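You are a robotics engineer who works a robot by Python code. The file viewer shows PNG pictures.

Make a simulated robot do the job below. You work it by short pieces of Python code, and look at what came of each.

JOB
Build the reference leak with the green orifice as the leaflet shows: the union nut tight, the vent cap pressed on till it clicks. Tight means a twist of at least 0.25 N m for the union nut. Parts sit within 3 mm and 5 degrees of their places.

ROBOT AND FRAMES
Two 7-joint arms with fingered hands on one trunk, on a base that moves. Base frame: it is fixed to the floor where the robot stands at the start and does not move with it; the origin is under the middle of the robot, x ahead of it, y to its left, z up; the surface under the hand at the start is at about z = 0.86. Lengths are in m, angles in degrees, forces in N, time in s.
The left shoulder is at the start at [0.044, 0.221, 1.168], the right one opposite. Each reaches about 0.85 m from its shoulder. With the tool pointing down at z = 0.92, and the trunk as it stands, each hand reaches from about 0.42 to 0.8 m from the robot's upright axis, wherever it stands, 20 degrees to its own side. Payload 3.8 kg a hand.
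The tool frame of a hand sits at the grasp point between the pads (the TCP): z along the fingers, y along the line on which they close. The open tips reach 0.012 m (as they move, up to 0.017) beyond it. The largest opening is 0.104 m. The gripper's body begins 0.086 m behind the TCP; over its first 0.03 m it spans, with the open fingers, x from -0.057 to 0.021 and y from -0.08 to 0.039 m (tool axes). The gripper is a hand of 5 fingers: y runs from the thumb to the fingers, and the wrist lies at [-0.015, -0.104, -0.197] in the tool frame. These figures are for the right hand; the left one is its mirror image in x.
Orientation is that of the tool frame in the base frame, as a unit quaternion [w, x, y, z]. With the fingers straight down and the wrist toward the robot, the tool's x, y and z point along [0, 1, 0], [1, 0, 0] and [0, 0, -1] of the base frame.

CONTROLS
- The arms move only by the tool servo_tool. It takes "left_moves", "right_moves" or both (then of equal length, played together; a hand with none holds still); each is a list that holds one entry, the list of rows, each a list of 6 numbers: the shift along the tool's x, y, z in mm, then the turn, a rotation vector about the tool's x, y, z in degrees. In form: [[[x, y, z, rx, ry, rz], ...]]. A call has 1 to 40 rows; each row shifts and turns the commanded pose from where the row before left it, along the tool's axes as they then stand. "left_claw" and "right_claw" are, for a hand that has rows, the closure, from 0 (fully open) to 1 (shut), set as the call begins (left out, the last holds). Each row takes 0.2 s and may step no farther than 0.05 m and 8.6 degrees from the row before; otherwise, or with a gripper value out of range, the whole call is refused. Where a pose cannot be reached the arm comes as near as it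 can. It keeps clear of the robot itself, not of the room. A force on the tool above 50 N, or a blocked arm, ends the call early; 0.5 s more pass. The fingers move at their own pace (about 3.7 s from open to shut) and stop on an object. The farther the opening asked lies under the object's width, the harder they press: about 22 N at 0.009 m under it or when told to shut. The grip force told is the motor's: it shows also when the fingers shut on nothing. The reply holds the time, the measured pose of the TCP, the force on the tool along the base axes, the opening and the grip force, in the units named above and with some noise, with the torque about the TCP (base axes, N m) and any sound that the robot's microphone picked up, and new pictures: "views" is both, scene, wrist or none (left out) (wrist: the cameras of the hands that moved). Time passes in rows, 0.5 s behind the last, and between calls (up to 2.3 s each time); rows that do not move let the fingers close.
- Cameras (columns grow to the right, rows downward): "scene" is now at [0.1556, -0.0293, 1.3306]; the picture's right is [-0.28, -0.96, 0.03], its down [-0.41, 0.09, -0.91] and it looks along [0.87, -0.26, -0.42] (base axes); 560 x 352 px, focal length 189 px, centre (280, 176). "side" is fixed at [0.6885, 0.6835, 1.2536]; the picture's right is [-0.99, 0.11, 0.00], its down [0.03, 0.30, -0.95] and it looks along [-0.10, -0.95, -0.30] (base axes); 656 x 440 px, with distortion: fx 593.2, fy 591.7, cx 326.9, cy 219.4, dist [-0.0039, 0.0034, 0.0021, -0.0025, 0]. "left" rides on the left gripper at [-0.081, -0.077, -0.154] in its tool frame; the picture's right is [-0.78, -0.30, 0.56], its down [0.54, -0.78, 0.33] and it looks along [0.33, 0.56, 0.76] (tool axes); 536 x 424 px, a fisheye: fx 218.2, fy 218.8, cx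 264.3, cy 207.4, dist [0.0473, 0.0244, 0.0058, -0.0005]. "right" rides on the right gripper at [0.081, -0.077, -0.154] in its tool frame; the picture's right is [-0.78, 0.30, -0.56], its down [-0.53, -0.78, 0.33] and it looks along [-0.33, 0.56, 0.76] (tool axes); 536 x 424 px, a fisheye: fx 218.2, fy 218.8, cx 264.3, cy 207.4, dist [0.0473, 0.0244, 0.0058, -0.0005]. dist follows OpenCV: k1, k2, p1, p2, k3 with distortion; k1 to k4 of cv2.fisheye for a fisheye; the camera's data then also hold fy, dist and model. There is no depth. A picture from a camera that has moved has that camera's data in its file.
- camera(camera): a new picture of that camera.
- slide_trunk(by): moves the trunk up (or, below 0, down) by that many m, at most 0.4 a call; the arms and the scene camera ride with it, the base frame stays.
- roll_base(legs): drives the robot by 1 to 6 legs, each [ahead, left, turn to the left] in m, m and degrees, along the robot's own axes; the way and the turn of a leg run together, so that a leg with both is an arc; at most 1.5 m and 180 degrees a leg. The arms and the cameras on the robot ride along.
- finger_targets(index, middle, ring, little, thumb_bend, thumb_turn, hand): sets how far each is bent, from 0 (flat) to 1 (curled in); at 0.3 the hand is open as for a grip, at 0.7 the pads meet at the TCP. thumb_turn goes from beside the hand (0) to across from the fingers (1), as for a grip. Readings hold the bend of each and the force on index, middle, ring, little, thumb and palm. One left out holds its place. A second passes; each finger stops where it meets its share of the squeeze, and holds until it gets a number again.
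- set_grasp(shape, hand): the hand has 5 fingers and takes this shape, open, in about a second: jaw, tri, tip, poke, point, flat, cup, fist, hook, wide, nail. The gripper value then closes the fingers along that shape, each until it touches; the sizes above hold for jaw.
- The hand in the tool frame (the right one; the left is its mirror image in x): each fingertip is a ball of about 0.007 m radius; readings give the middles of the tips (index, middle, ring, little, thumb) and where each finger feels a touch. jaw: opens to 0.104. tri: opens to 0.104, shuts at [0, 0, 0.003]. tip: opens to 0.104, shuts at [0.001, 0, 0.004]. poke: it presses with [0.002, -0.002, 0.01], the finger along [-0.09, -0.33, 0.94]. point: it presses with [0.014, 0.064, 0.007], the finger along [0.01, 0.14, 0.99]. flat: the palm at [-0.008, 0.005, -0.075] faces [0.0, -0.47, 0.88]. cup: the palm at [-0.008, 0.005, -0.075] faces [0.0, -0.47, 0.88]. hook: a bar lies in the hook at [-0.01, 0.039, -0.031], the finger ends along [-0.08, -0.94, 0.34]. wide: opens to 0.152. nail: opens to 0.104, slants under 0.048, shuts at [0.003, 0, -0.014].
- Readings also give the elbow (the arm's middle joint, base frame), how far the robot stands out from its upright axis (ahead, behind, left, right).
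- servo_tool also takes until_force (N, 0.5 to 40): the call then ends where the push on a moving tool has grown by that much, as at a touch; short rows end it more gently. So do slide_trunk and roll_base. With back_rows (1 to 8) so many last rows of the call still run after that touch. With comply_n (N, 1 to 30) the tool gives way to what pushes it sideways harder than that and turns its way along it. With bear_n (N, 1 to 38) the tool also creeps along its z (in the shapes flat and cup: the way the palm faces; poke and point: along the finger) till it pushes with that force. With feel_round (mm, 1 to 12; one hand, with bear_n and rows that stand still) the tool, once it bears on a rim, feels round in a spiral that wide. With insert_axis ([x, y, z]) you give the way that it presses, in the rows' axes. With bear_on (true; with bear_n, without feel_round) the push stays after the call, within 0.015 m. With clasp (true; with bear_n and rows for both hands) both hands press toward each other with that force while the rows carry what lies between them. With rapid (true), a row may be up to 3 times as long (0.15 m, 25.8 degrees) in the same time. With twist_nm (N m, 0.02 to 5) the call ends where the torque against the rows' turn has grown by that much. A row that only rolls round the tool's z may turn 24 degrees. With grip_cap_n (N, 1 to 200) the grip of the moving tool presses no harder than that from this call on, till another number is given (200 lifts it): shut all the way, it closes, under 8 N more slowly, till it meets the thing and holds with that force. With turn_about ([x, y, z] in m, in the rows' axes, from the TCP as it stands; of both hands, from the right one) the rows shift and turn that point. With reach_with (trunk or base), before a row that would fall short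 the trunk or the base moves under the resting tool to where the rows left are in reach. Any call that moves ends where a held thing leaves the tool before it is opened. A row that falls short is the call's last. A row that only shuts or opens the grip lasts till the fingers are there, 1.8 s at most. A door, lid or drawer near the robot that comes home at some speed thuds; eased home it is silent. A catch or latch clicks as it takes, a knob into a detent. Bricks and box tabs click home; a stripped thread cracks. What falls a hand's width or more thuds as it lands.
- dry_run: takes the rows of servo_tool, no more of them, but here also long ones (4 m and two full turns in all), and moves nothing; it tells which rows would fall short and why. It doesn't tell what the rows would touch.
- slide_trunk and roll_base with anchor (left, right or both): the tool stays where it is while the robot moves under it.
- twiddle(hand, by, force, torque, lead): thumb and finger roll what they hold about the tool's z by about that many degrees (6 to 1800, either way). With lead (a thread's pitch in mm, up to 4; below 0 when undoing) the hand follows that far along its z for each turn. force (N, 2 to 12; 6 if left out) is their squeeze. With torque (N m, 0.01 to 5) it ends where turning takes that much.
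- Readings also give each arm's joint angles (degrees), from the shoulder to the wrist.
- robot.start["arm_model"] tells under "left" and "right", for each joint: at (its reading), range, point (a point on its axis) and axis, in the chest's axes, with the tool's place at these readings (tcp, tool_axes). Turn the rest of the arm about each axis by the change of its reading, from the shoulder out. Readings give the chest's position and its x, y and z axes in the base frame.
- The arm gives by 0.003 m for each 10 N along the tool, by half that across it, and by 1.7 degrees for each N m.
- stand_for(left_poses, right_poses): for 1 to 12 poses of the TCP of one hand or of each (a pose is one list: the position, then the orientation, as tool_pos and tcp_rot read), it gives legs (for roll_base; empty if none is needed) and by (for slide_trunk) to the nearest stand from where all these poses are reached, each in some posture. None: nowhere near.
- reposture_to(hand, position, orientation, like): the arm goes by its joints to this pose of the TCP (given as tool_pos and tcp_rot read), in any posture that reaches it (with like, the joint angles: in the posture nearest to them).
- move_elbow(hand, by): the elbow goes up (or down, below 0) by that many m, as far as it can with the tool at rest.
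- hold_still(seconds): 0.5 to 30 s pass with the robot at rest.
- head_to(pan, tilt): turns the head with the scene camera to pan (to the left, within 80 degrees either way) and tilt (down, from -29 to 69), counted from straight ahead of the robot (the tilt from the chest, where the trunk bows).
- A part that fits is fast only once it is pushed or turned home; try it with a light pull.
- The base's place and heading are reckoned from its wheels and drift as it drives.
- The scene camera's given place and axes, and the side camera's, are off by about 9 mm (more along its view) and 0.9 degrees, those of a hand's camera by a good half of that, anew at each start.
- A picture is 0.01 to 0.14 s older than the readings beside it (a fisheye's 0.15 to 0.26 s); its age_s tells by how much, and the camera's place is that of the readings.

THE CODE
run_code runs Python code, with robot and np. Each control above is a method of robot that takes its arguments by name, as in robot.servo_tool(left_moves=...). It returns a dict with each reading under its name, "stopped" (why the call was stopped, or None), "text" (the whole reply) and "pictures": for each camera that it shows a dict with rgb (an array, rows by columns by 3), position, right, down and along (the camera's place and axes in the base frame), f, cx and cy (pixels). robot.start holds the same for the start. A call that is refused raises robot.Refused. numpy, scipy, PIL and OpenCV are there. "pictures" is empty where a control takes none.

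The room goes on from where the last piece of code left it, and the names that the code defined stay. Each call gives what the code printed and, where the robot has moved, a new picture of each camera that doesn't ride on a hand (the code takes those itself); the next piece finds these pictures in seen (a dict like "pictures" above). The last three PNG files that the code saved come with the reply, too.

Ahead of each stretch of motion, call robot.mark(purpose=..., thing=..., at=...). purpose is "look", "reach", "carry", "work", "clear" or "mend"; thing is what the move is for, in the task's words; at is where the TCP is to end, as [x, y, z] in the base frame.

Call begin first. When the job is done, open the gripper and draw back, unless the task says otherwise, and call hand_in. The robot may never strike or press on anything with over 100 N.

Request:
begin()

```text
The code runs in /workdir/runs/start0.
time_s: 0.0
left_tool_pos: [0.5332, 0.1487, 1.1611]
left_tcp_rot: [0.0, 0.707, 0.708, 0.0]
left_force: [0.5, -0.3, -0.3]
left_wrist_torque: [0.03, -0.03, 0.01]
left_gripper_width: 0.1038
left_finger_force: 0.0
left_shape: jaw
left_bend: [0.3, 0.3, 0.3, 0.3, 0.3, 0.97]
left_finger forces: [0.1, 0.1, 0.1, 0.0, 0.0, 0.1]
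left_fingertips: [[-0.0053, 0.0579, 0.0021], [0.0109, 0.0591, 0.0043], [0.0278, 0.0601, -0.0001], [0.0425, 0.0571, -0.0185], [-0.0006, -0.0587, 0.0028]]
left_joint angles: [88.1, 36.9, -46.2, 103.1, 57.2, -107.4, 47.0]
left_elbow: [0.2904, 0.3822, 1.1521]
right_tool_pos: [0.4505, -0.2511, 1.1251]
right_tcp_rot: [0.0, 0.707, 0.707, -0.001]
right_force: [0.3, -0.3, -0.2]
right_wrist_torque: [-0.02, 0.0, 0.0]
right_gripper_width: 0.1037
right_finger_force: 0.1
right_shape: jaw
right_bend: [0.3, 0.3, 0.3, 0.3, 0.3, 0.97]
right_finger forces: [0.0, 0.1, 0.1, 0.1, 0.0, 0.1]
right_fingertips: [[0.0056, 0.058, 0.0031], [-0.0111, 0.0592, 0.004], [-0.0287, 0.0594, 0.0001], [-0.0423, 0.0572, -0.0192], [0.0002, -0.0591, 0.002]]
right_joint angles: [69.4, 62.4, -29.0, 124.2, -111.2, 103.1, -135.3]
right_elbow: [0.1854, -0.4742, 1.122]
trunk travel left (down, up): [-0.245, 0.211]
robot x, y, heading: [0.0015, 0.0019, -0.1]
stands out: [0.609, 0.316, 0.459, 0.552]
chest position: [0.0044, 0.0001, 1.1716]
chest axes: [[0.993, 0.0, -0.1184], [0.0, 1.0, 0.0], [0.1184, 0.0, 0.993]]
head pan, tilt: [-16.1, 18.2]
at 0 s; pictures: scene, side
```

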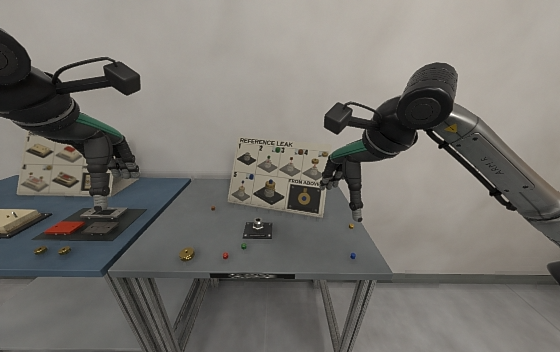

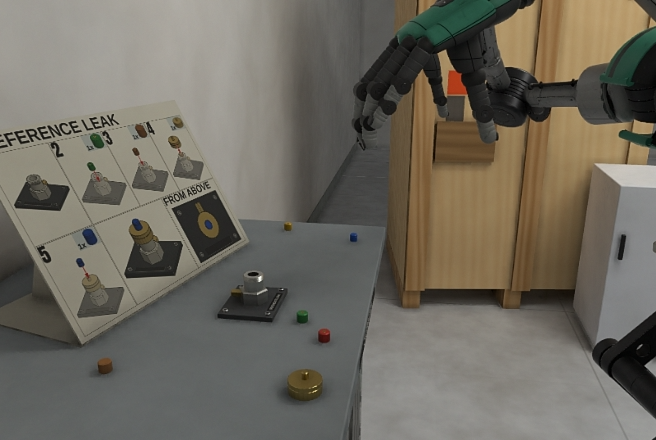

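```python
import numpy as np, cv2
from PIL import Image
print(robot.start.keys())
print(robot.start['arm_model'])
pics={}
for c in ['scene','side','left','right']:
    r=robot.camera(camera=c)
    p=r['pictures'][c]
    pics[c]=p
    print(c,{k:v for k,v in p.items() if k!='rgb'},p['rgb'].shape)
def save(name,img,scale=1,crop=None):
    if crop: img=img[crop[1]:crop[3],crop[0]:crop[2]]
    im=cv2.resize(np.ascontiguousarray(img),None,fx=scale,fy=scale,interpolation=cv2.INTER_CUBIC)
    Image.fromarray(im).save(name)
save('a.png',pics['side']['rgb'],4,(0,90,260,350))
save('b.png',pics['right']['rgb'],2)
save('c.png',pics['left']['rgb'],2)
```

```text
dict_keys(['stopped', 'text', 'time_s', 'left_tool_pos', 'left_tcp_rot', 'left_force', 'left_wrist_torque', 'left_gripper_width', 'left_finger_force', 'left_shape', 'left_bend', 'left_finger forces', 'left_fingertips', 'left_joint angles', 'left_elbow', 'right_tool_pos', 'right_tcp_rot', 'right_force', 'right_wrist_torque', 'right_gripper_width', 'right_finger_force', 'right_shape', 'right_bend', 'right_finger forces', 'right_fingertips', 'right_joint angles', 'right_elbow', 'trunk travel left (down, up)', 'robot x, y, heading', 'stands out', 'chest position', 'chest axes', 'head pan, tilt', 'pictures', 'arm_model'])
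{'left': {'at': [88.12, 36.93, -46.17, 103.07, 57.18, -107.36, 46.96], 'range': [[-66.0, 170.0], [-23.0, 147.0], [-147.0, 147.0], [2.0, 144.0], [-164.0, 164.0], [-115.0, 115.0], [-172.0, 172.0]], 'point': [[0.0397, 0.1521, 0.0002], [0.0397, 0.2211, 0.0002], [0.1097, 0.2738, -0.0021], [0.2865, 0.3796, 0.0127], [0.3402, 0.3198, 0.0864], [0.3989, 0.1642, 0.235], [0.437, 0.1642, 0.1953]], 'axis': [[0.0, -1.0, 0.0], [0.0326, 0.0, 0.9995], [-0.7989, -0.6009, 0.0261], [0.3924, -0.5536, -0.7346], [-0.2634, 0.6976, -0.6664], [-0.5279, -0.6824, -0.5057], [-0.6921, 0.0005, 0.7218]], 'slides': [False, False, False, False, False, False, False], 'tcp': [0.526, 0.1491, 0.0515], 'tool_axes': [[0.0004, 1.0, -0.0002], [0.993, -0.0004, 0.1183], [0.1183, -0.0003, -0.993]]}, 'right': {'at': [69.4, 62.36, -29.05, 124.24, -111.17, 103.15, -135.34], 'range': [[-66.0, 170.0], [-23.0, 147.0], [-147.0, 147.0], [2.0, 144.0], [-164.0, 164.0], [-115.0, 115.0], [-172.0, 172.0]], 'point': [[0.0397, -0.152, 0.0002], [0.0397, -0.2211, 0.0002], [0.0777, -0.2987, -0.014], [0.1875, -0.4731, -0.0276], [0.2459, -0.4192, 0.047], [0.3223, -0.2665, 0.1905], [0.3604, -0.2665, 0.1508]], 'axis': [[0.0, -1.0, 0.0], [-0.3515, 0.0, -0.9362], [0.4343, -0.8859, -0.163], [-0.5543, -0.4055, 0.7268], [0.3426, 0.6847, 0.6433], [-0.5071, 0.7112, -0.4869], [0.6922, -0.0005, -0.7217]], 'slides': [False, False, False, False, False, False, False], 'tcp': [0.4494, -0.2516, 0.007], 'tool_axes': [[0.0002, 1.0, -0.0004], [0.993, -0.0002, 0.1185], [0.1185, -0.0005, -0.993]]}}
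scene {'position': array([ 0.1556, -0.0293,  1.3306]), 'right': array([-0.276 , -0.9606,  0.0329]), 'down': array([-0.4111,  0.087 , -0.9074]), 'along': array([ 0.8688, -0.2639, -0.4189]), 'f': 189.1, 'cx': 280.0, 'cy': 176.0, 'age_s': 0.025} (352, 560, 3)
side {'position': array([0.6885, 0.6835, 1.2536]), 'right': array([-0.9943,  0.1062,  0.    ]), 'down': array([ 0.0321,  0.3   , -0.9534]), 'along': array([-0.1013, -0.948 , -0.3018]), 'f': 593.2, 'cx': 326.9, 'cy': 219.4, 'fy': 591.7, 'dist': array([-0.0039,  0.0034,  0.0021, -0.0025,  0.    ]), 'model': 'radial', 'age_s': 0.059} (440, 656, 3)
left {'position': array([0.4559, 0.0657, 1.3151]), 'right': array([-0.2965, -0.7757, -0.557 ]), 'down': array([-0.7767,  0.5352, -0.332 ]), 'along': array([ 0.5557,  0.3342, -0.7612]), 'f': 218.2, 'cx': 264.3, 'cy': 207.4, 'fy': 218.8, 'dist': array([ 0.0473,  0.0244,  0.0058, -0.0005]), 'model': 'fisheye', 'age_s': 0.21} (424, 536, 3)
right {'position': array([ 0.3755, -0.1694,  1.2806]), 'right': array([ 0.2961, -0.7758,  0.5571]), 'down': array([-0.7772, -0.5348, -0.3317]), 'along': array([ 0.5553, -0.3348, -0.7613]), 'f': 218.2, 'cx': 264.3, 'cy': 207.4, 'fy': 218.8, 'dist': array([ 0.0473,  0.0244,  0.0058, -0.0005]), 'model': 'fisheye', 'age_s': 0.211} (424, 536, 3)
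at 0 s; pictures: a.png, b.png, c.png
```

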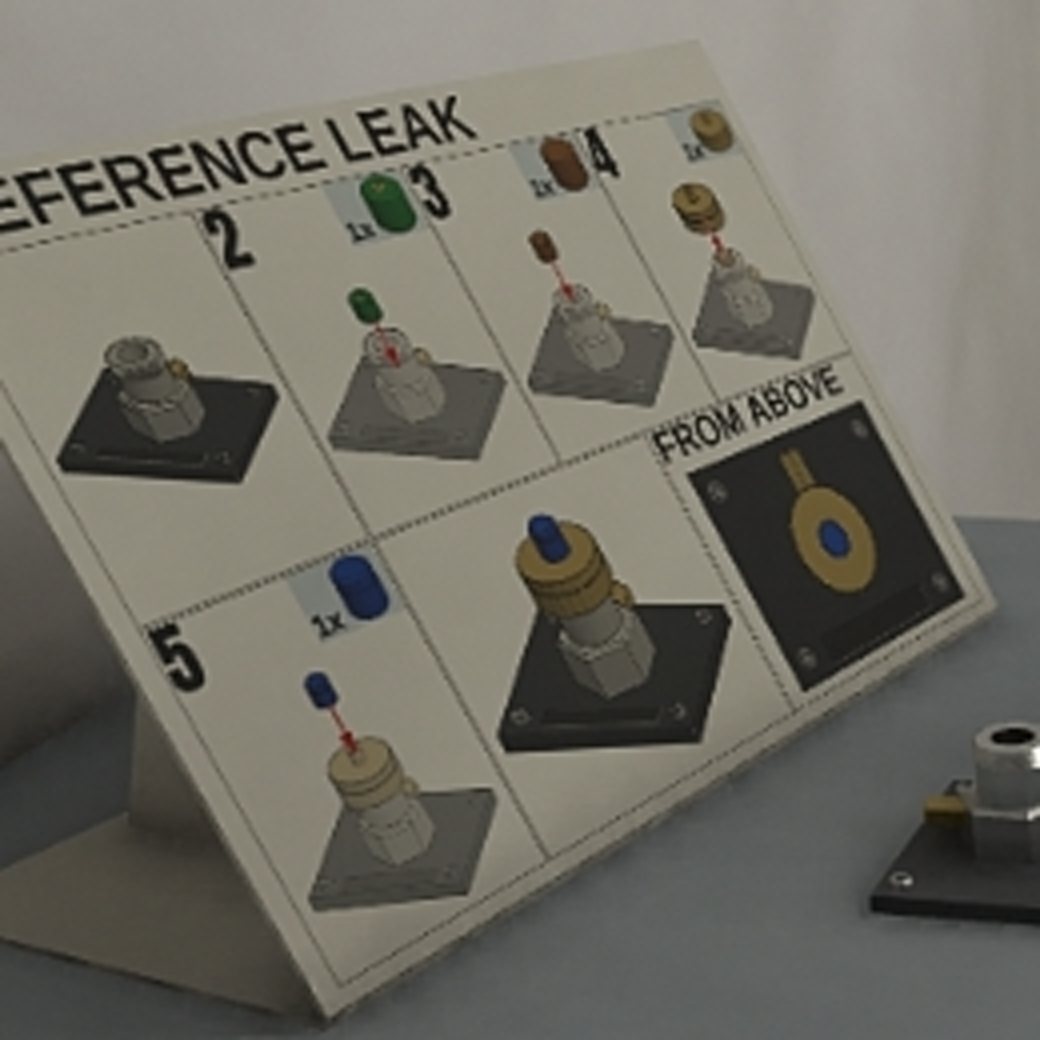

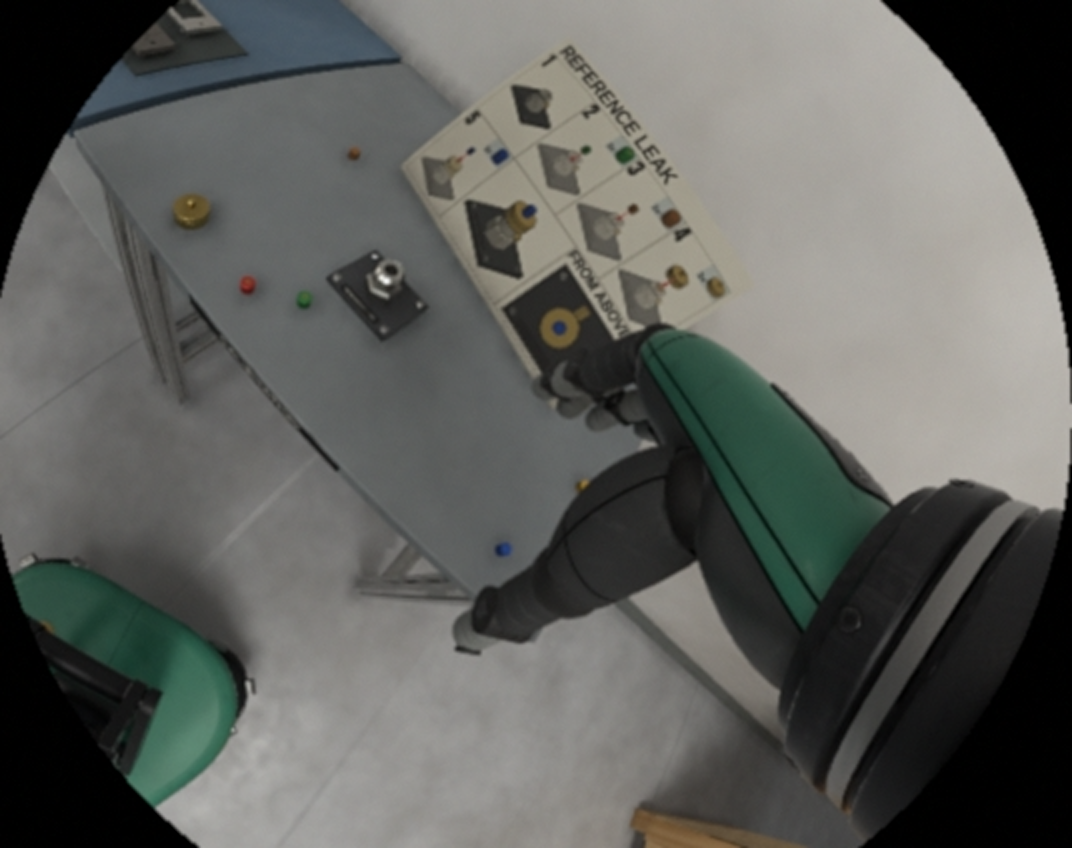

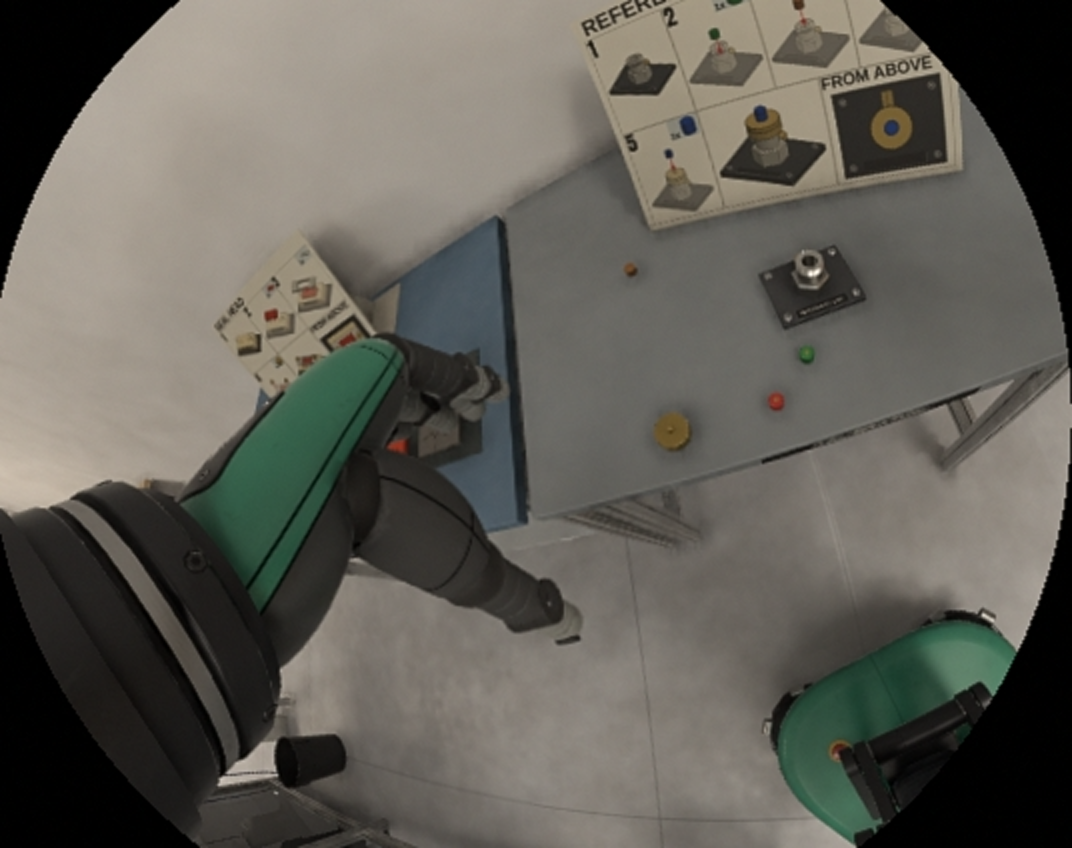

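```python
def avg(c,n=8):
    acc=None
    for i in range(n):
        p=robot.camera(camera=c)['pictures'][c]
        acc=p['rgb'].astype(float) if acc is None else acc+p['rgb']
    p=dict(p); p['rgb']=np.clip(acc/n,0,255).astype(np.uint8); return p
P0={c:avg(c) for c in ['scene','side','left','right']}
print(robot.camera(camera='side')['text'][:300])
save('a.png',P0['side']['rgb'],6,(200,210,380,410))
save('b.png',P0['scene']['rgb'],5,(170,130,380,280))
save('c.png',P0['left']['rgb'],6,(300,100,450,240))
```

```text
taken
at 0 s; pictures: a.png, b.png, c.png
```

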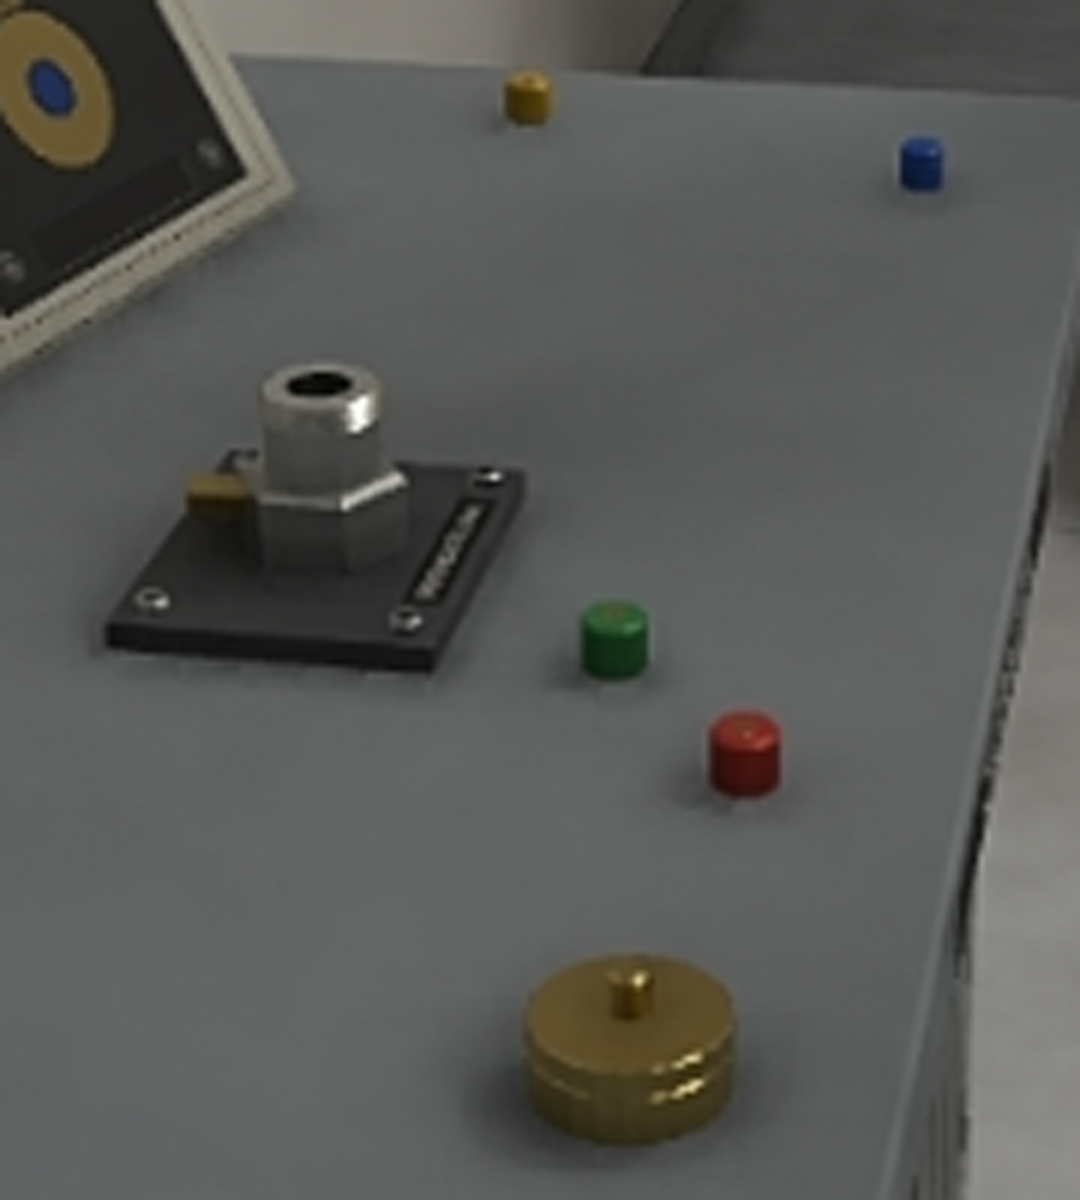

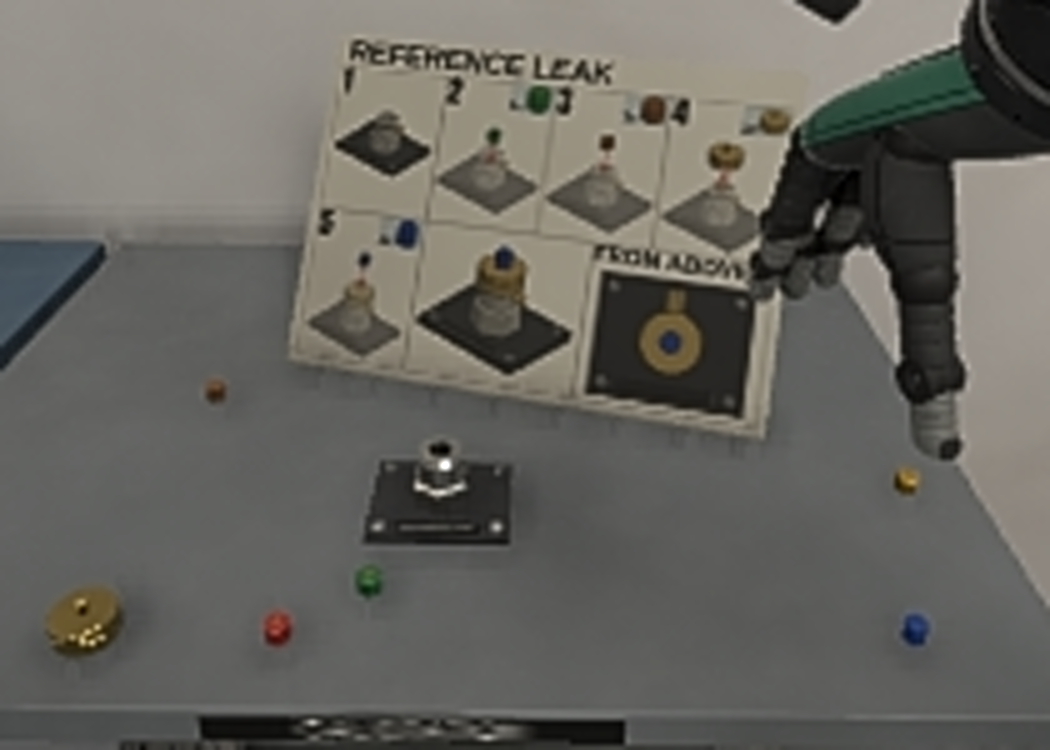

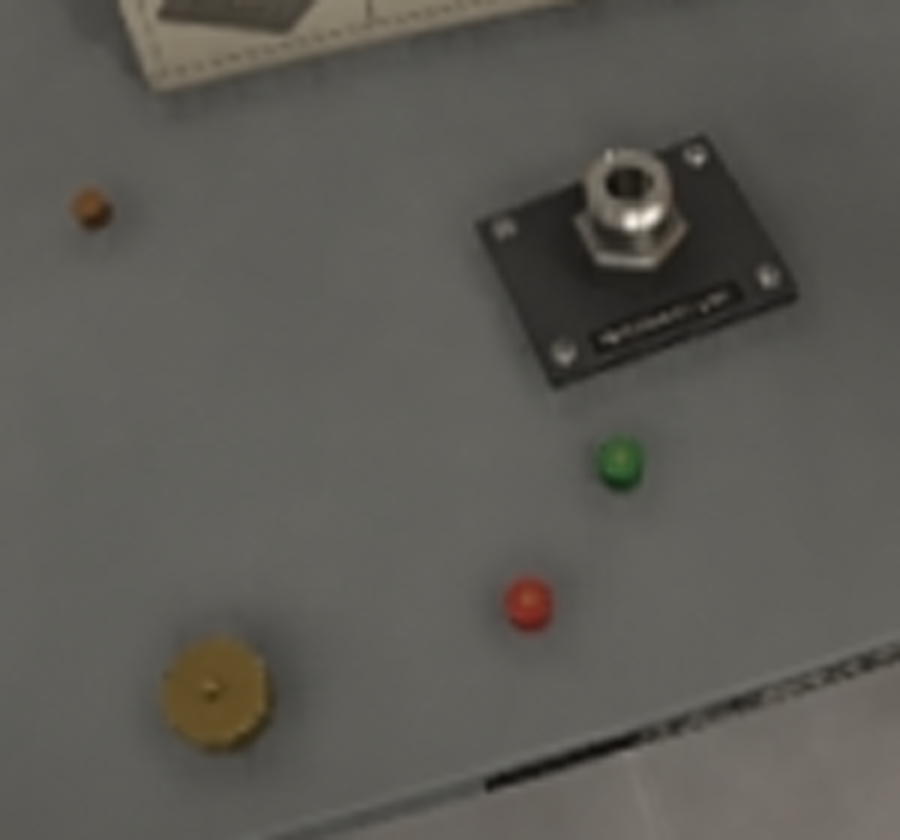

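```python
save('a.png',P0['right']['rgb'],6,(70,60,230,190))
save('b.png',P0['right']['rgb'],6,(210,160,350,340))
save('c.png',P0['side']['rgb'],8,(60,320,160,400))
```

```text
at 0 s; pictures: a.png, b.png, c.png
```

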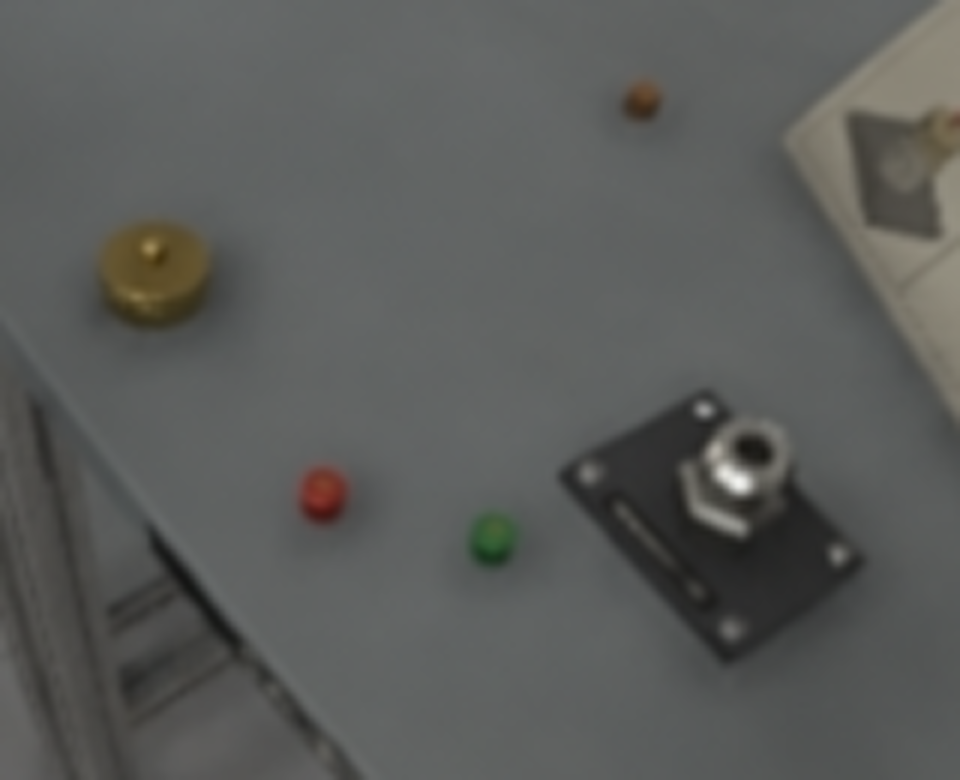

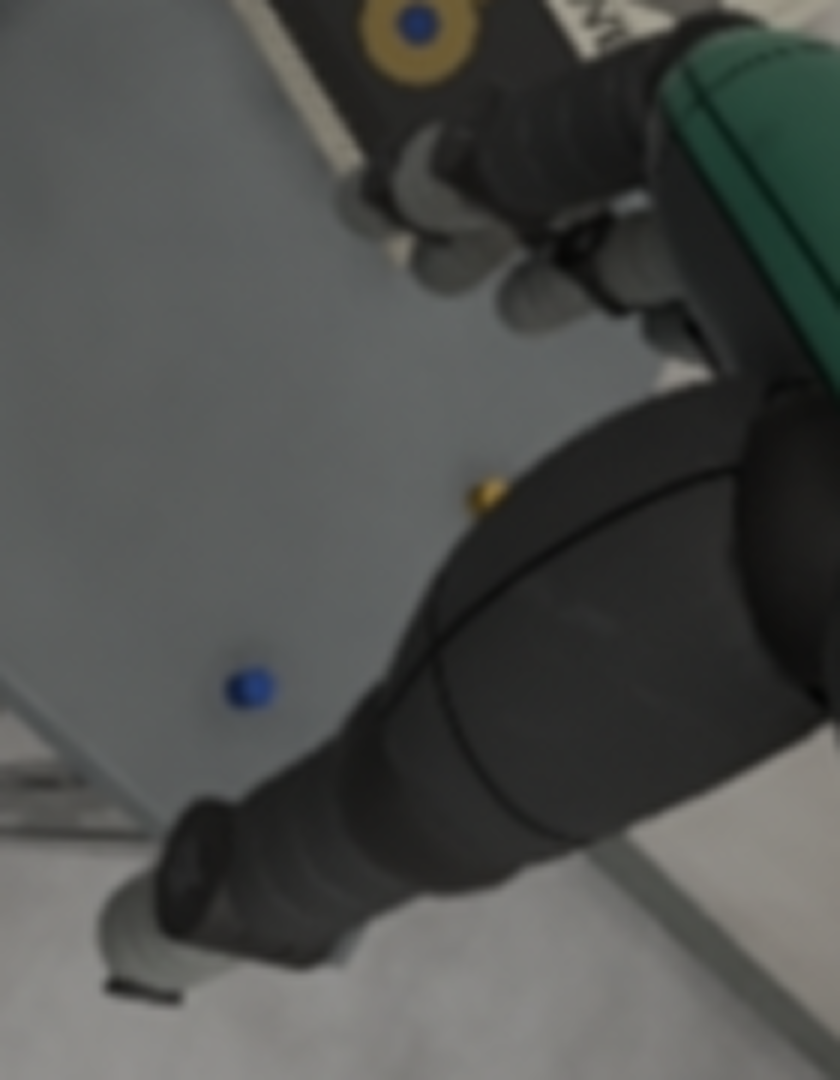

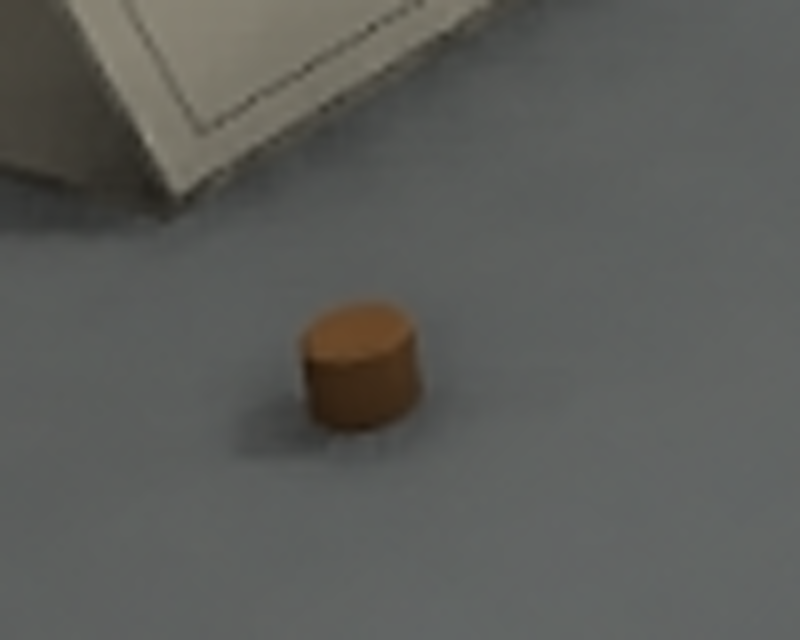

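```python
from scipy.spatial.transform import Rotation as Rot
from scipy.optimize import least_squares
np.set_printoptions(precision=4,suppress=True,linewidth=150)
def camRT(p,corr=None):
    R=np.array([p['right'],p['down'],p['along']]).T
    u,s,vt=np.linalg.svd(R); R=u@vt
    t=np.array(p['position'],float)
    if corr is not None:
        t=t+R@corr[:3]; R=R@Rot.from_rotvec(corr[3:6]).as_matrix()
    return R,t
def proj(X,p,corr=None):
    R,t=camRT(p,corr); X=np.atleast_2d(X); c=(X-t)@R
    fx=p['f']; fy=p.get('fy',fx); m=p.get('model')
    if m=='fisheye':
        r=np.hypot(c[:,0],c[:,1])+1e-12; th=np.arctan2(r,c[:,2]); k=p['dist']
        td=th*(1+k[0]*th**2+k[1]*th**4+k[2]*th**6+k[3]*th**8)
        x=td*c[:,0]/r; y=td*c[:,1]/r
    else:
        x=c[:,0]/c[:,2]; y=c[:,1]/c[:,2]
        if m=='radial':
            k1,k2,p1,p2,k3=p['dist']; r2=x*x+y*y; d=1+k1*r2+k2*r2**2+k3*r2**3
            x,y=x*d+2*p1*x*y+p2*(r2+2*x*x), y*d+p1*(r2+2*y*y)+2*p2*x*y
    return np.stack([fx*x+p['cx'],fy*y+p['cy']],1)
def onz(uv,p,z,corr=None):
    s=least_squares(lambda xy:(proj([xy[0],xy[1],z],p,corr)[0]-uv),[0.6,-0.1]); return np.array([*s.x,z])
def z2p(xy,crop,s): return np.array([crop[0]+(xy[0]+.5)/s-.5,crop[1]+(xy[1]+.5)/s-.5])
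obs=[]
def add(c,p,crop,s,d,sig=0.4):
    for k,v in d.items(): obs.append((c,p,k,z2p(v,crop,s),sig))
add('side',P0['side'],(200,210),6,dict(green=(614,640),red=(745,754),blue=(921,164),yellow=(528,98),hole=(320,384),nip=(631,972),sBL=(152,598),sFL=(405,619),sFR=(487,476),sBR=(243,458)))
add('side',P0['side'],(60,320),8,dict(brown=(362,365),lf1=(178,200)))
add('side',P0['side'],(200,210),6,dict(lf2=(296,187)))
add('scene',P0['scene'],(170,130),5,dict(green=(369,581),red=(277,628),blue=(915,629),yellow=(906,480),brown=(215,390),hole=(440,449),nip=(82,604),sFL=(377,526),sFR=(497,526),sBL=(389,467),sBR=(502,470),lf1=(289,358),lf2=(765,437)))
add('left',P0['left'],(300,100),6,dict(green=(620,464),red=(529,604),brown=(92,208),hole=(628,181),nip=(211,688),sBL=(504,228),sBR=(696,155),sFR=(767,274),sFL=(564,351),lf1=(154,90)))
add('right',P0['right'],(70,60),6,dict(green=(493,540),red=(323,495),brown=(643,101),hole=(753,448),nip=(152,246),sFL=(589,473),sBL=(704,410),sBR=(838,554),sFR=(730,629),lf1=(784,141)))
add('right',P0['right'],(210,160),6,dict(blue=(250,689)))
CAMS=['scene','side','left','right']
def bundle(extra=None,verbose=True):
    names=sorted({o[2] for o in obs})
    x0=np.concatenate([np.zeros(24)]+[np.array([0.6,-0.1,0.87])]*len(names))
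    def unpack(x):
        return {c:x[6*i:6*i+6] for i,c in enumerate(CAMS)},{n:x[24+3*i:27+3*i] for i,n in enumerate(names)}
    def res(x):
        C,Pt=unpack(x); r=[]
        for c,p,k,uv,sg in obs: r+=list((proj(Pt[k],p,C[c])[0]-uv)/sg)
        for c in CAMS:
            f=1 if c in('scene','side') else .55
            r+=list(C[c][:3]/(0.0055*f)); r+=list(C[c][3:]/(np.radians(.55)*f))
        zs=[Pt[k][2] for k in ['green','red','yellow','blue'] if k in Pt]
        r+=list((np.array(zs)-np.mean(zs))/0.001)
        if extra: r+=list(extra(C,Pt))
        return np.array(r)
    s=least_squares(res,x0,x_scale=0.01); C,Pt=unpack(s.x)
    cov=np.linalg.inv(s.jac.T@s.jac); sd=np.sqrt(np.diag(cov)); Cs,Ps=unpack(sd)
    if verbose:
        print('cost',s.cost,len(s.fun))
        for c in CAMS: print(c,C[c][:3]*1000,np.degrees(C[c][3:]))
        for n in names: print(n,Pt[n],Ps[n]*1000)
        for c,p,k,uv,sg in obs:
            e=proj(Pt[k],p,C[c])[0]-uv
            if np.abs(e).max()>2*sg: print('  res',c,k,e)
    return C,Pt
C,Pt=bundle()
```

```text
cost 20.433684610811486 122
scene [-0.1219 -2.6565 11.5021] [0.0972 0.0921 0.2529]
side [ 2.953   1.4659 -3.9932] [-0.4249  0.3793  0.1146]
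left [-0.0964  2.7407 -2.6984] [-0.1532  0.426   0.1943]
right [ 0.8865 -0.0649  1.2156] [ 0.1623  0.3095 -0.1243]
blue [ 0.5132 -0.3821  0.8664] [2.9021 4.4522 4.1412]
brown [0.8794 0.0395 0.868 ] [4.0273 2.8113 4.0003]
green [ 0.6362 -0.0608  0.867 ] [2.9179 2.6029 3.8707]
hole [ 0.7031 -0.1194  0.9106] [3.1665 2.782  3.637 ]
lf1 [ 0.9221 -0.0203  0.8645] [4.3308 2.9568 4.1058]
lf2 [ 0.7133 -0.3844  0.8656] [3.7033 4.8594 4.255 ]
nip [0.6445 0.1068 0.884 ] [2.8634 2.5379 3.6798]
red [ 0.6117 -0.0036  0.8671] [2.8019 2.483  3.842 ]
sBL [ 0.7433 -0.088   0.87  ] [3.383  2.8058 3.8835]
sBR [ 0.7233 -0.168   0.8686] [3.3736 3.087  3.9388]
sFL [ 0.6841 -0.0716  0.8695] [3.104  2.6825 3.8488]
sFR [ 0.6622 -0.1504  0.8694] [3.0833 2.9342 3.9034]
yellow [ 0.636  -0.4617  0.8669] [3.5265 5.3423 4.1176]
at 0 s; pictures: none, as the robot has not moved
```

```python
R0=np.array([[0,1,0],[1,0,0],[0,0,-1.]]).T
def Rz(d): return Rot.from_euler('z',d,degrees=True).as_matrix()
def Ryaw(d): return Rz(d)@R0
def quat(R):
    q=Rot.from_matrix(R).as_quat(); return [q[3],q[0],q[1],q[2]]
def q2R(q): return Rot.from_quat([q[1],q[2],q[3],q[0]]).as_matrix()
def pose(p,yaw): return [float(v) for v in list(p)+quat(Ryaw(yaw))]
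H=Pt['hole']
for ly,ry in [(0,0),(-15,15),(-30,15)]:
    L=[pose([0.879,0.04,0.875],ly),pose([0.879,0.04,0.95],ly),pose([0.645,0.107,0.875],ly),pose(H+[0,0,.015],ly),pose(H+[0,0,.06],ly)]
    Rr=[pose([0.636,-0.061,0.875],ry),pose([0.513,-0.382,0.875],0),pose(H+[0,0,.015],ry),pose(H+[0,0,.08],ry)]
    r=robot.stand_for(left_poses=L,right_poses=Rr); print(ly,ry,r)
# table edge
for uv in [(109,270),(393,274),(191,179),(337,186)]:
    print(uv,onz(np.array(uv),P0['scene'],0.861,C['scene']))
# base front seen in hand cameras
for uv in [(125,342),(30,280),(100,320)]:
    print(uv,onz(np.array(uv),P0['right'],0.25,C['right']))
```

```text
0 0 {'stopped': None, 'text': 'legs: [[0.225, 0.0, 0.0], [0.0, 0.0, -15.0]]\nby: 0.0', 'legs': [[0.225, 0.0, 0.0], [0.0, 0.0, -15.0]], 'by': 0.0, 'pictures': {}}
-15 15 {'stopped': None, 'text': 'legs: [[0.15, -0.075, 0.0], [0.0, 0.0, -15.0]]\nby: -0.1', 'legs': [[0.15, -0.075, 0.0], [0.0, 0.0, -15.0]], 'by': -0.1, 'pictures': {}}
-30 15 {'stopped': None, 'text': 'legs: [[0.225, 0.0, 0.0], [0.0, 0.0, -15.0]]\nby: 0.0', 'legs': [[0.225, 0.0, 0.0], [0.0, 0.0, -15.0]], 'by': 0.0, 'pictures': {}}
(109, 270) [0.6459 0.3053 0.861 ]
(393, 274) [ 0.4301 -0.4576  0.861 ]
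(191, 179) [1.2087 0.1641 0.861 ]
(337, 186) [ 0.948  -0.5955  0.861 ]
(125, 342) [ 0.1758 -0.2614  0.25  ]
(30, 280) [0.2065 0.1903 0.25  ]
(100, 320) [ 0.2123 -0.1318  0.25  ]
at 0 s; pictures: scene, side
```

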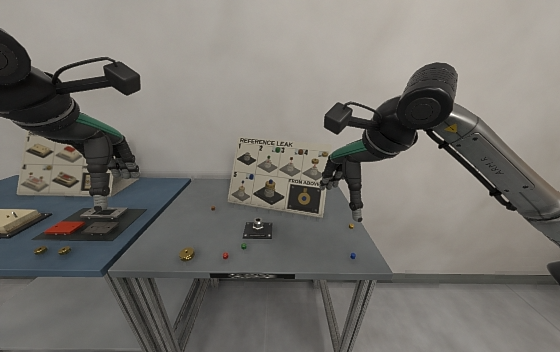

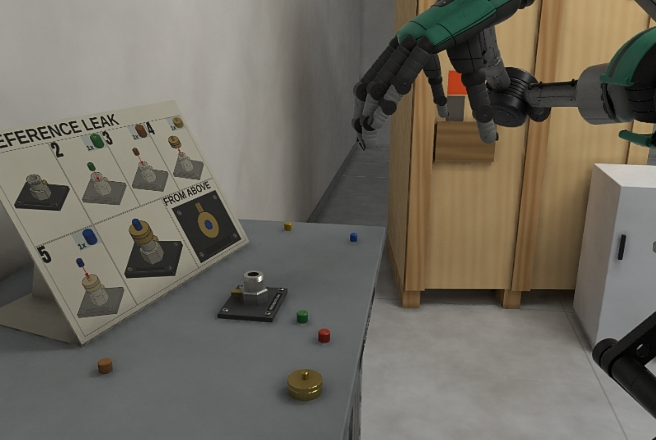

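```python
AM=robot.start['arm_model']
def fk(h,q):
    m=AM[h]; R=np.eye(3); t=np.zeros(3); pts=[]
    for i in range(7):
        a=np.array(m['axis'][i]); a=a/np.linalg.norm(a); p=np.array(m['point'][i])
        pts.append(R@p+t)
        Ri=Rot.from_rotvec(a*np.radians(q[i]-m['at'][i])).as_matrix()
        t=t+R@(p-Ri@p); R=R@Ri
    return R@np.array(m['tcp'])+t, R@np.array(m['tool_axes']).T, pts
def ik(h,p,Rt,cp,cR,q0=None):
    m=AM[h]; rg=np.array(m['range']); q0=np.array(m['at'] if q0 is None else q0)
    pc=cR.T@(np.array(p)-cp); Rc=cR.T@Rt; mid=rg.mean(1); hw=(rg[:,1]-rg[:,0])/2
    def f(q):
        a,b,_=fk(h,q)
        return np.concatenate([(a-pc)*1000,Rot.from_matrix(b.T@Rc).as_rotvec()*200,0.3*((q-mid)/hw)**4,0.001*(q-q0)])
    s=least_squares(f,np.clip(q0,rg[:,0]+1,rg[:,1]-1),bounds=(rg[:,0],rg[:,1]))
    return s.x,np.linalg.norm(s.fun[:6]),np.min(hw-np.abs(s.x-mid))
cp0=np.array(robot.start['chest position']); cR0=np.array(robot.start['chest axes']).T
def chest(x,y,hd,dz): return Rz(hd)@cp0+[x,y,dz], Rz(hd)@cR0
tests=[('right','green',[0.636,-0.061,0.875],[0,15,30]),('right','hole',H+[0,0,.02],[0,15,30]),('right','blue',[0.513,-0.382,0.875],[-30,-15,0]),
('left','brown',[0.879,0.04,0.875],[-30,-15,0]),('left','hole',H+[0,0,.02],[-90,-60,-30,0,20]),('left','nut',[0.645,0.107,0.872],[-30,-15,0])]
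for st in [(0.15,-0.04,-15,-0.1),(0.15,-0.04,-15,-0.05),(0.17,-0.045,-15,0)]:
    cp,cR=chest(*st); print(st)
    for h,n,p,ys in tests:
        for y in ys:
            q,e,mg=ik(h,p,Ryaw(y),cp,cR); print('  ',h,n,y,np.round(q),'err %.1f margin %.0f'%(e,mg))
```

```text
(0.15, -0.04, -15, -0.1)
   right green 0 [ 106.   13.  -97.  101. -119.   74. -100.] err 0.0 margin 36
   right green 15 [ 102.   18.  -94.  102. -118.   66. -118.] err 0.0 margin 41
   right green 30 [ 101.   21.  -94.  101. -110.   58. -137.] err 0.0 margin 35
   right hole 0 [ 107.   17.  -92.   89. -112.   71. -118.] err 0.0 margin 40
   right hole 15 [ 105.   20.  -90.   88. -107.   65. -136.] err 0.0 margin 36
   right hole 30 [ 103.   21.  -88.   86.  -98.   60. -157.] err 0.0 margin 15
   right blue -30 [  88.   75.  -80.  136. -126.   84. -103.] err 0.0 margin 8
   right blue -15 [  75.   79.  -67.  135. -122.   74. -121.] err 0.0 margin 9
   right blue 0 [  70.   83.  -61.  133. -113.   64. -141.] err 0.0 margin 11
   left brown -30 [ 79.  41. -57.  67.  65. -66.   5.] err 0.0 margin 49
   left brown -15 [ 81.  41. -63.  71.  57. -68.  27.] err 0.0 margin 47
   left brown 0 [ 85.  40. -69.  72.  51. -73.  46.] err 0.0 margin 42
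   left hole -90 [ 85.  35. -62.  83.  96. -77. -30.] err 0.0 margin 38
   left hole -60 [ 86.  40. -66.  97.  77. -71.   9.] err 0.0 margin 44
   left hole -30 [ 95.  39. -78. 103.  63. -76.  49.] err 0.0 margin 39
   left hole 0 [110.  31. -95. 100.  64. -86.  85.] err 0.0 margin 29
   left hole 20 [ 118.   23. -105.   94.   73.  -91.  104.] err 0.0 margin 24
   left nut -30 [ 68.  88. -60. 131.  71. -59.  33.] err 0.0 margin 13
   left nut -15 [ 69.  85. -61. 134.  60. -68.  53.] err 0.0 margin 10
   left nut 0 [ 76.  80. -69. 135.  54. -80.  71.] err 0.0 margin 9
(0.15, -0.04, -15, -0.05)
   right green 0 [ 100.   13. -101.  101. -126.   71.  -98.] err 0.0 margin 36
   right green 15 [  97.   17.  -98.  102. -124.   63. -115.] err 0.0 margin 40
   right green 30 [  97.   20.  -98.  101. -116.   54. -135.] err 0.0 margin 37
   right hole 0 [ 103.   17.  -95.   90. -118.   68. -115.] err 0.0 margin 40
   right hole 15 [ 101.   20.  -93.   90. -112.   61. -134.] err 0.0 margin 38
   right hole 30 [ 100.   22.  -93.   87. -101.   54. -155.] err 0.0 margin 17
   right blue -30 [  79.   74.  -81.  135. -135.   80. -100.] err 0.0 margin 9
   right blue -15 [  67.   79.  -69.  135. -131.   68. -119.] err 0.0 margin 9
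   right blue 0 [  65.   82.  -66.  132. -122.   58. -138.] err 0.0 margin 12
   left brown -30 [ 72.  40. -55.  67.  62. -62.   5.] err 0.0 margin 53
   left brown -15 [ 74.  40. -60.  71.  53. -64.  27.] err 0.0 margin 51
   left brown 0 [ 77.  39. -66.  72.  46. -69.  47.] err 0.0 margin 46
   left hole -90 [ 78.  35. -61.  84.  92. -74. -32.] err 0.0 margin 41
   left hole -60 [ 78.  40. -64.  98.  72. -68.   8.] err 0.0 margin 46
   left hole -30 [ 87.  39. -76. 104.  56. -74.  50.] err 0.0 margin 40
   left hole 0 [102.  32. -94. 101.  57. -85.  87.] err 0.0 margin 30
   left hole 20 [ 111.   23. -104.   95.   66.  -90.  107.] err 0.0 margin 25
   left nut -30 [ 61.  87. -63. 130.  62. -53.  36.] err 0.0 margin 14
   left nut -15 [ 61.  84. -63. 133.  52. -63.  57.] err 0.0 margin 11
   left nut 0 [ 66.  80. -67. 134.  45. -76.  74.] err 0.0 margin 10
(0.17, -0.045, -15, 0)
   right green 0 [  96.   12. -105.  103. -132.   70.  -92.] err 0.0 margin 32
   right green 15 [  92.   17. -101.  104. -132.   62. -110.] err 0.0 margin 32
   right green 30 [  92.   20. -101.  103. -126.   52. -129.] err 0.0 margin 38
   right hole 0 [  98.   18.  -98.   94. -124.   67. -109.] err 0.0 margin 40
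   right hole 15 [  97.   22.  -96.   94. -119.   58. -128.] err 0.0 margin 44
   right hole 30 [  98.   23.  -98.   92. -107.   49. -149.] err 0.0 margin 23
   right blue -30 [  69.   75.  -81.  137. -145.   76.  -96.] err 0.0 margin 7
   right blue -15 [  56.   80.  -67.  136. -141.   64. -114.] err 0.0 margin 8
   right blue 0 [  54.   84.  -65.  134. -132.   52. -133.] err 0.0 margin 10
   left brown -30 [ 65.  42. -54.  72.  60. -58.   7.] err 0.0 margin 57
   left brown -15 [ 67.  43. -59.  76.  49. -61.  30.] err 0.0 margin 54
   left brown 0 [ 70.  41. -64.  77.  41. -67.  51.] err 0.0 margin 48
   left hole -90 [ 70.  37. -59.  90.  87. -71. -32.] err 0.0 margin 44
   left hole -60 [ 70.  42. -64. 103.  66. -65.  10.] err 0.0 margin 41
   left hole -30 [ 78.  41. -75. 109.  49. -73.  53.] err 0.0 margin 35
   left hole 0 [ 94.  33. -94. 106.  50. -85.  91.] err 0.0 margin 30
   left hole 20 [ 104.   25. -105.   99.   60.  -91.  112.] err 0.0 margin 24
   left nut -30 [ 55.  89. -67. 132.  52. -46.  42.] err 0.0 margin 12
   left nut -15 [ 54.  86. -67. 135.  41. -57.  63.] err 0.0 margin 9
   left nut 0 [ 55.  81. -67. 136.  35. -71.  79.] err 0.0 margin 8
at 0 s; pictures: none, as the robot has not moved
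```

```python
from scipy.ndimage import map_coordinates, gaussian_filter
from scipy.optimize import minimize
def circ(c,r,n=72,ax=None):
    a=np.linspace(0,2*np.pi,n,endpoint=False); P=np.stack([r*np.cos(a),r*np.sin(a),0*a],1)
    if ax is not None:
        P=Rot.align_vectors([ax],[[0,0,1]])[0].apply(P)
    return P+np.array(c)
def outline(c,r,h,p,corr,n=80,ax=None):
    a=np.array([0,0,1.]) if ax is None else np.array(ax)/np.linalg.norm(ax)
    uv=proj(np.vstack([circ(np.array(c)-a*h/2,r,ax=ax),circ(np.array(c)+a*h/2,r,ax=ax)]),p,corr)
    hull=uv[cv2.convexHull(uv.astype(np.float32),returnPoints=False)[:,0]]
    hull=np.vstack([hull,hull[:1]]); d=np.r_[0,np.cumsum(np.linalg.norm(np.diff(hull,axis=0),axis=1))]
    s=np.linspace(0,d[-1],n,endpoint=False); pts=np.stack([np.interp(s,d,hull[:,0]),np.interp(s,d,hull[:,1])],1)
    t=np.roll(pts,-1,0)-np.roll(pts,1,0); t/=np.linalg.norm(t,axis=1)[:,None]; nrm=np.stack([t[:,1],-t[:,0]],1)
    if np.mean(np.sum(nrm*(pts-pts.mean(0)),1))<0: nrm=-nrm
    return pts,nrm
def samp(img,uv): return np.stack([map_coordinates(img[...,k],[uv[:,1],uv[:,0]],order=1) for k in range(3)],1)
def edgescore(img,pts,nrm,d=0.7): return np.linalg.norm(samp(img,pts+d*nrm)-samp(img,pts-d*nrm),axis=1)
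def tile(p,cen,half,s,curves=(),gain=1.3):
    x0,y0=int(round(cen[0]))-half,int(round(cen[1]))-half
    img=cv2.copyMakeBorder(p['rgb'],200,200,200,200,cv2.BORDER_CONSTANT)[y0+200:y0+200+2*half,x0+200:x0+200+2*half]
    im=np.clip(cv2.resize(img,None,fx=s,fy=s,interpolation=cv2.INTER_CUBIC)*float(gain),0,255).astype(np.uint8)
    for cv in curves:
        for u in np.atleast_2d(cv):
            cv2.circle(im,(int(round((u[0]-x0+.5)*s-.5)),int(round((u[1]-y0+.5)*s-.5))),1,(255,0,255),-1)
    cv2.putText(im,'%d,%d x%d'%(x0,y0,s),(3,14),0,0.5,(255,255,0),1)
    return im
tl=[]
for n,r,h,dz in [('green',.008,.013,0),('red',.008,.013,0),('brown',.008,.012,0),('blue',.007,.013,0),('nip',.02,.016,-.015)]:
    p=P0['side']; img=p['rgb'].astype(float); c0=Pt[n]+[0,0,dz]
    f=lambda x:-np.sqrt(edgescore(img,*outline(c0+[x[0]/1e3,0,x[1]/1e3],r+x[2]/1e3,h+x[3]/1e3,p,C['side']))).mean()
    s=minimize(f,np.zeros(4),method='Nelder-Mead',options=dict(initial_simplex=np.vstack([np.zeros(4),np.eye(4)*.7])))
    x=s.x/1e3; c=c0+[x[0],0,x[1]]; print(n,c,'dia',2000*(r+x[2]),'h',1000*(h+x[3]),'bottom',c[2]-(h+x[3])/2)
    tl.append(tile(p,proj(c,p,C['side'])[0],22,9,[outline(c,r+x[2],h+x[3],p,C['side'],40)[0]]))
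tl.append(tile(p,proj(H,p,C['side'])[0]+[0,8],22,9,[proj(circ(H,.0085,24),p,C['side']),proj(circ(H-[0,0,.001],.015,36),p,C['side'])]))
Image.fromarray(np.vstack([np.hstack(tl[:3]),np.hstack(tl[3:])])).save('a.png')
```

```text
green [ 0.6361 -0.0608  0.8667] dia 15.416693751522514 h 12.522084935966006 bottom 0.8604586873935347
red [ 0.6116 -0.0036  0.8668] dia 15.39999463182077 h 12.523441694600276 bottom 0.8605277051082306
brown [0.8794 0.0395 0.8672] dia 15.833490344013185 h 12.195538896120441 bottom 0.8610633833482135
blue [ 0.5129 -0.3821  0.8658] dia 13.507678013447912 h 13.105901124590918 bottom 0.8592966023261445
nip [0.6454 0.1068 0.8676] dia 39.63418300423691 h 15.712191620130232 bottom 0.8597248813929937
at 0 s; pictures: a.png
```

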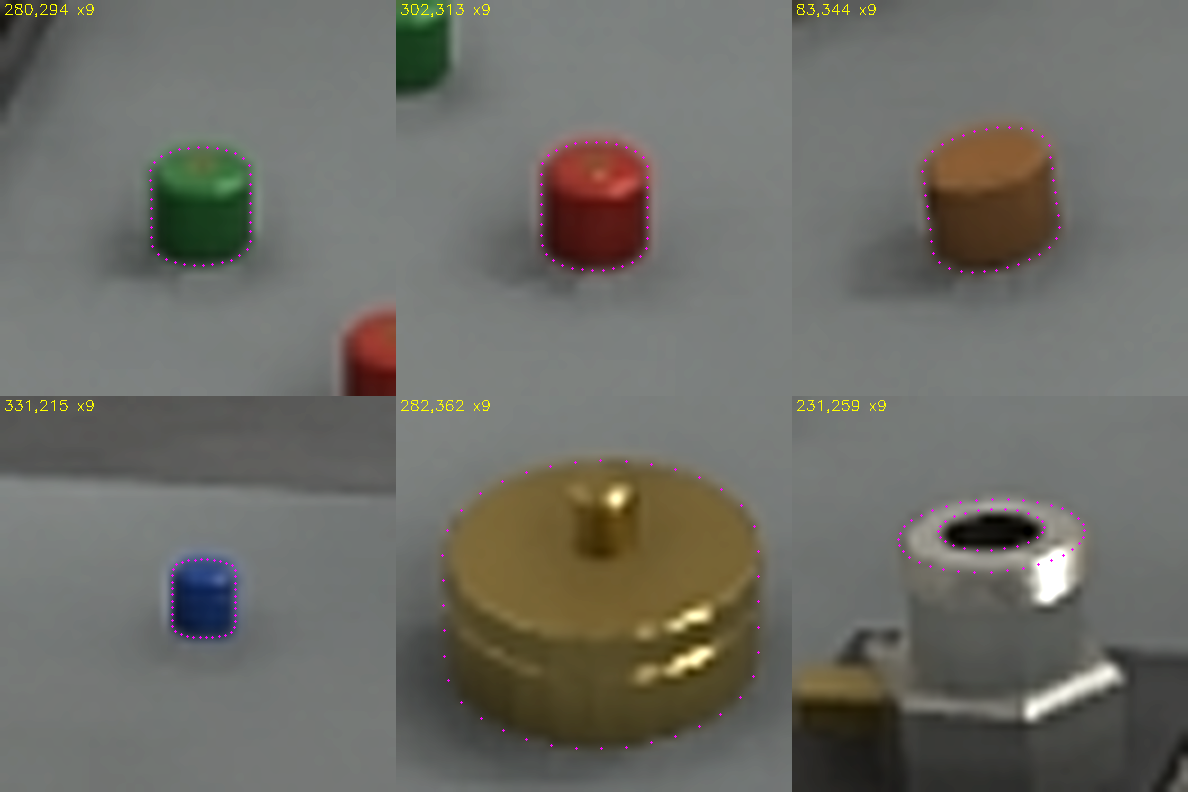

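```python
def tostand(p,yaw,st):
    return pose(Rz(-st[2])@(np.array(p)-[st[0],st[1],st[3]]),yaw-st[2])
for st in [(0.14,-0.04,-15,0),(0.17,-0.045,-15,0)]:
    print(st)
    for h,n,p,ys in tests:
        for y in ys:
            r=robot.stand_for(**{h+'_poses':[tostand(p,y,st)]}); print('  ',h,n,y,r.get('legs'),r.get('by'))
```

```text
(0.14, -0.04, -15, 0)
   right green 0 [] 0.0
   right green 15 [] 0.0
   right green 30 [] 0.0
   right hole 0 [] 0.0
   right hole 15 [] 0.0
   right hole 30 [] 0.0
   right blue -30 [] 0.0
   right blue -15 [] 0.0
   right blue 0 [] 0.0
   left brown -30 [[0.075, 0.0, 0.0]] 0.0
   left brown -15 [[0.075, 0.0, 0.0]] 0.0
   left brown 0 [[0.075, 0.0, 0.0]] 0.0
   left hole -90 [] -0.1
   left hole -60 [] 0.0
   left hole -30 [] 0.0
   left hole 0 [] 0.0
   left hole 20 [] 0.0
   left nut -30 [] 0.0
   left nut -15 [] 0.0
   left nut 0 [] 0.0
(0.17, -0.045, -15, 0)
   right green 0 [] 0.0
   right green 15 [] 0.0
   right green 30 [] 0.0
   right hole 0 [] 0.0
   right hole 15 [] 0.0
   right hole 30 [] 0.0
   right blue -30 [] 0.0
   right blue -15 [] 0.0
   right blue 0 [] 0.0
   left brown -30 [] -0.1
   left brown -15 [] -0.1
   left brown 0 [] -0.1
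   left hole -90 [] 0.0
   left hole -60 [] 0.0
   left hole -30 [] 0.0
   left hole 0 [] 0.0
   left hole 20 [] 0.0
   left nut -30 [] 0.0
   left nut -15 [] 0.0
   left nut 0 [] 0.0
at 0 s; pictures: scene, side
```

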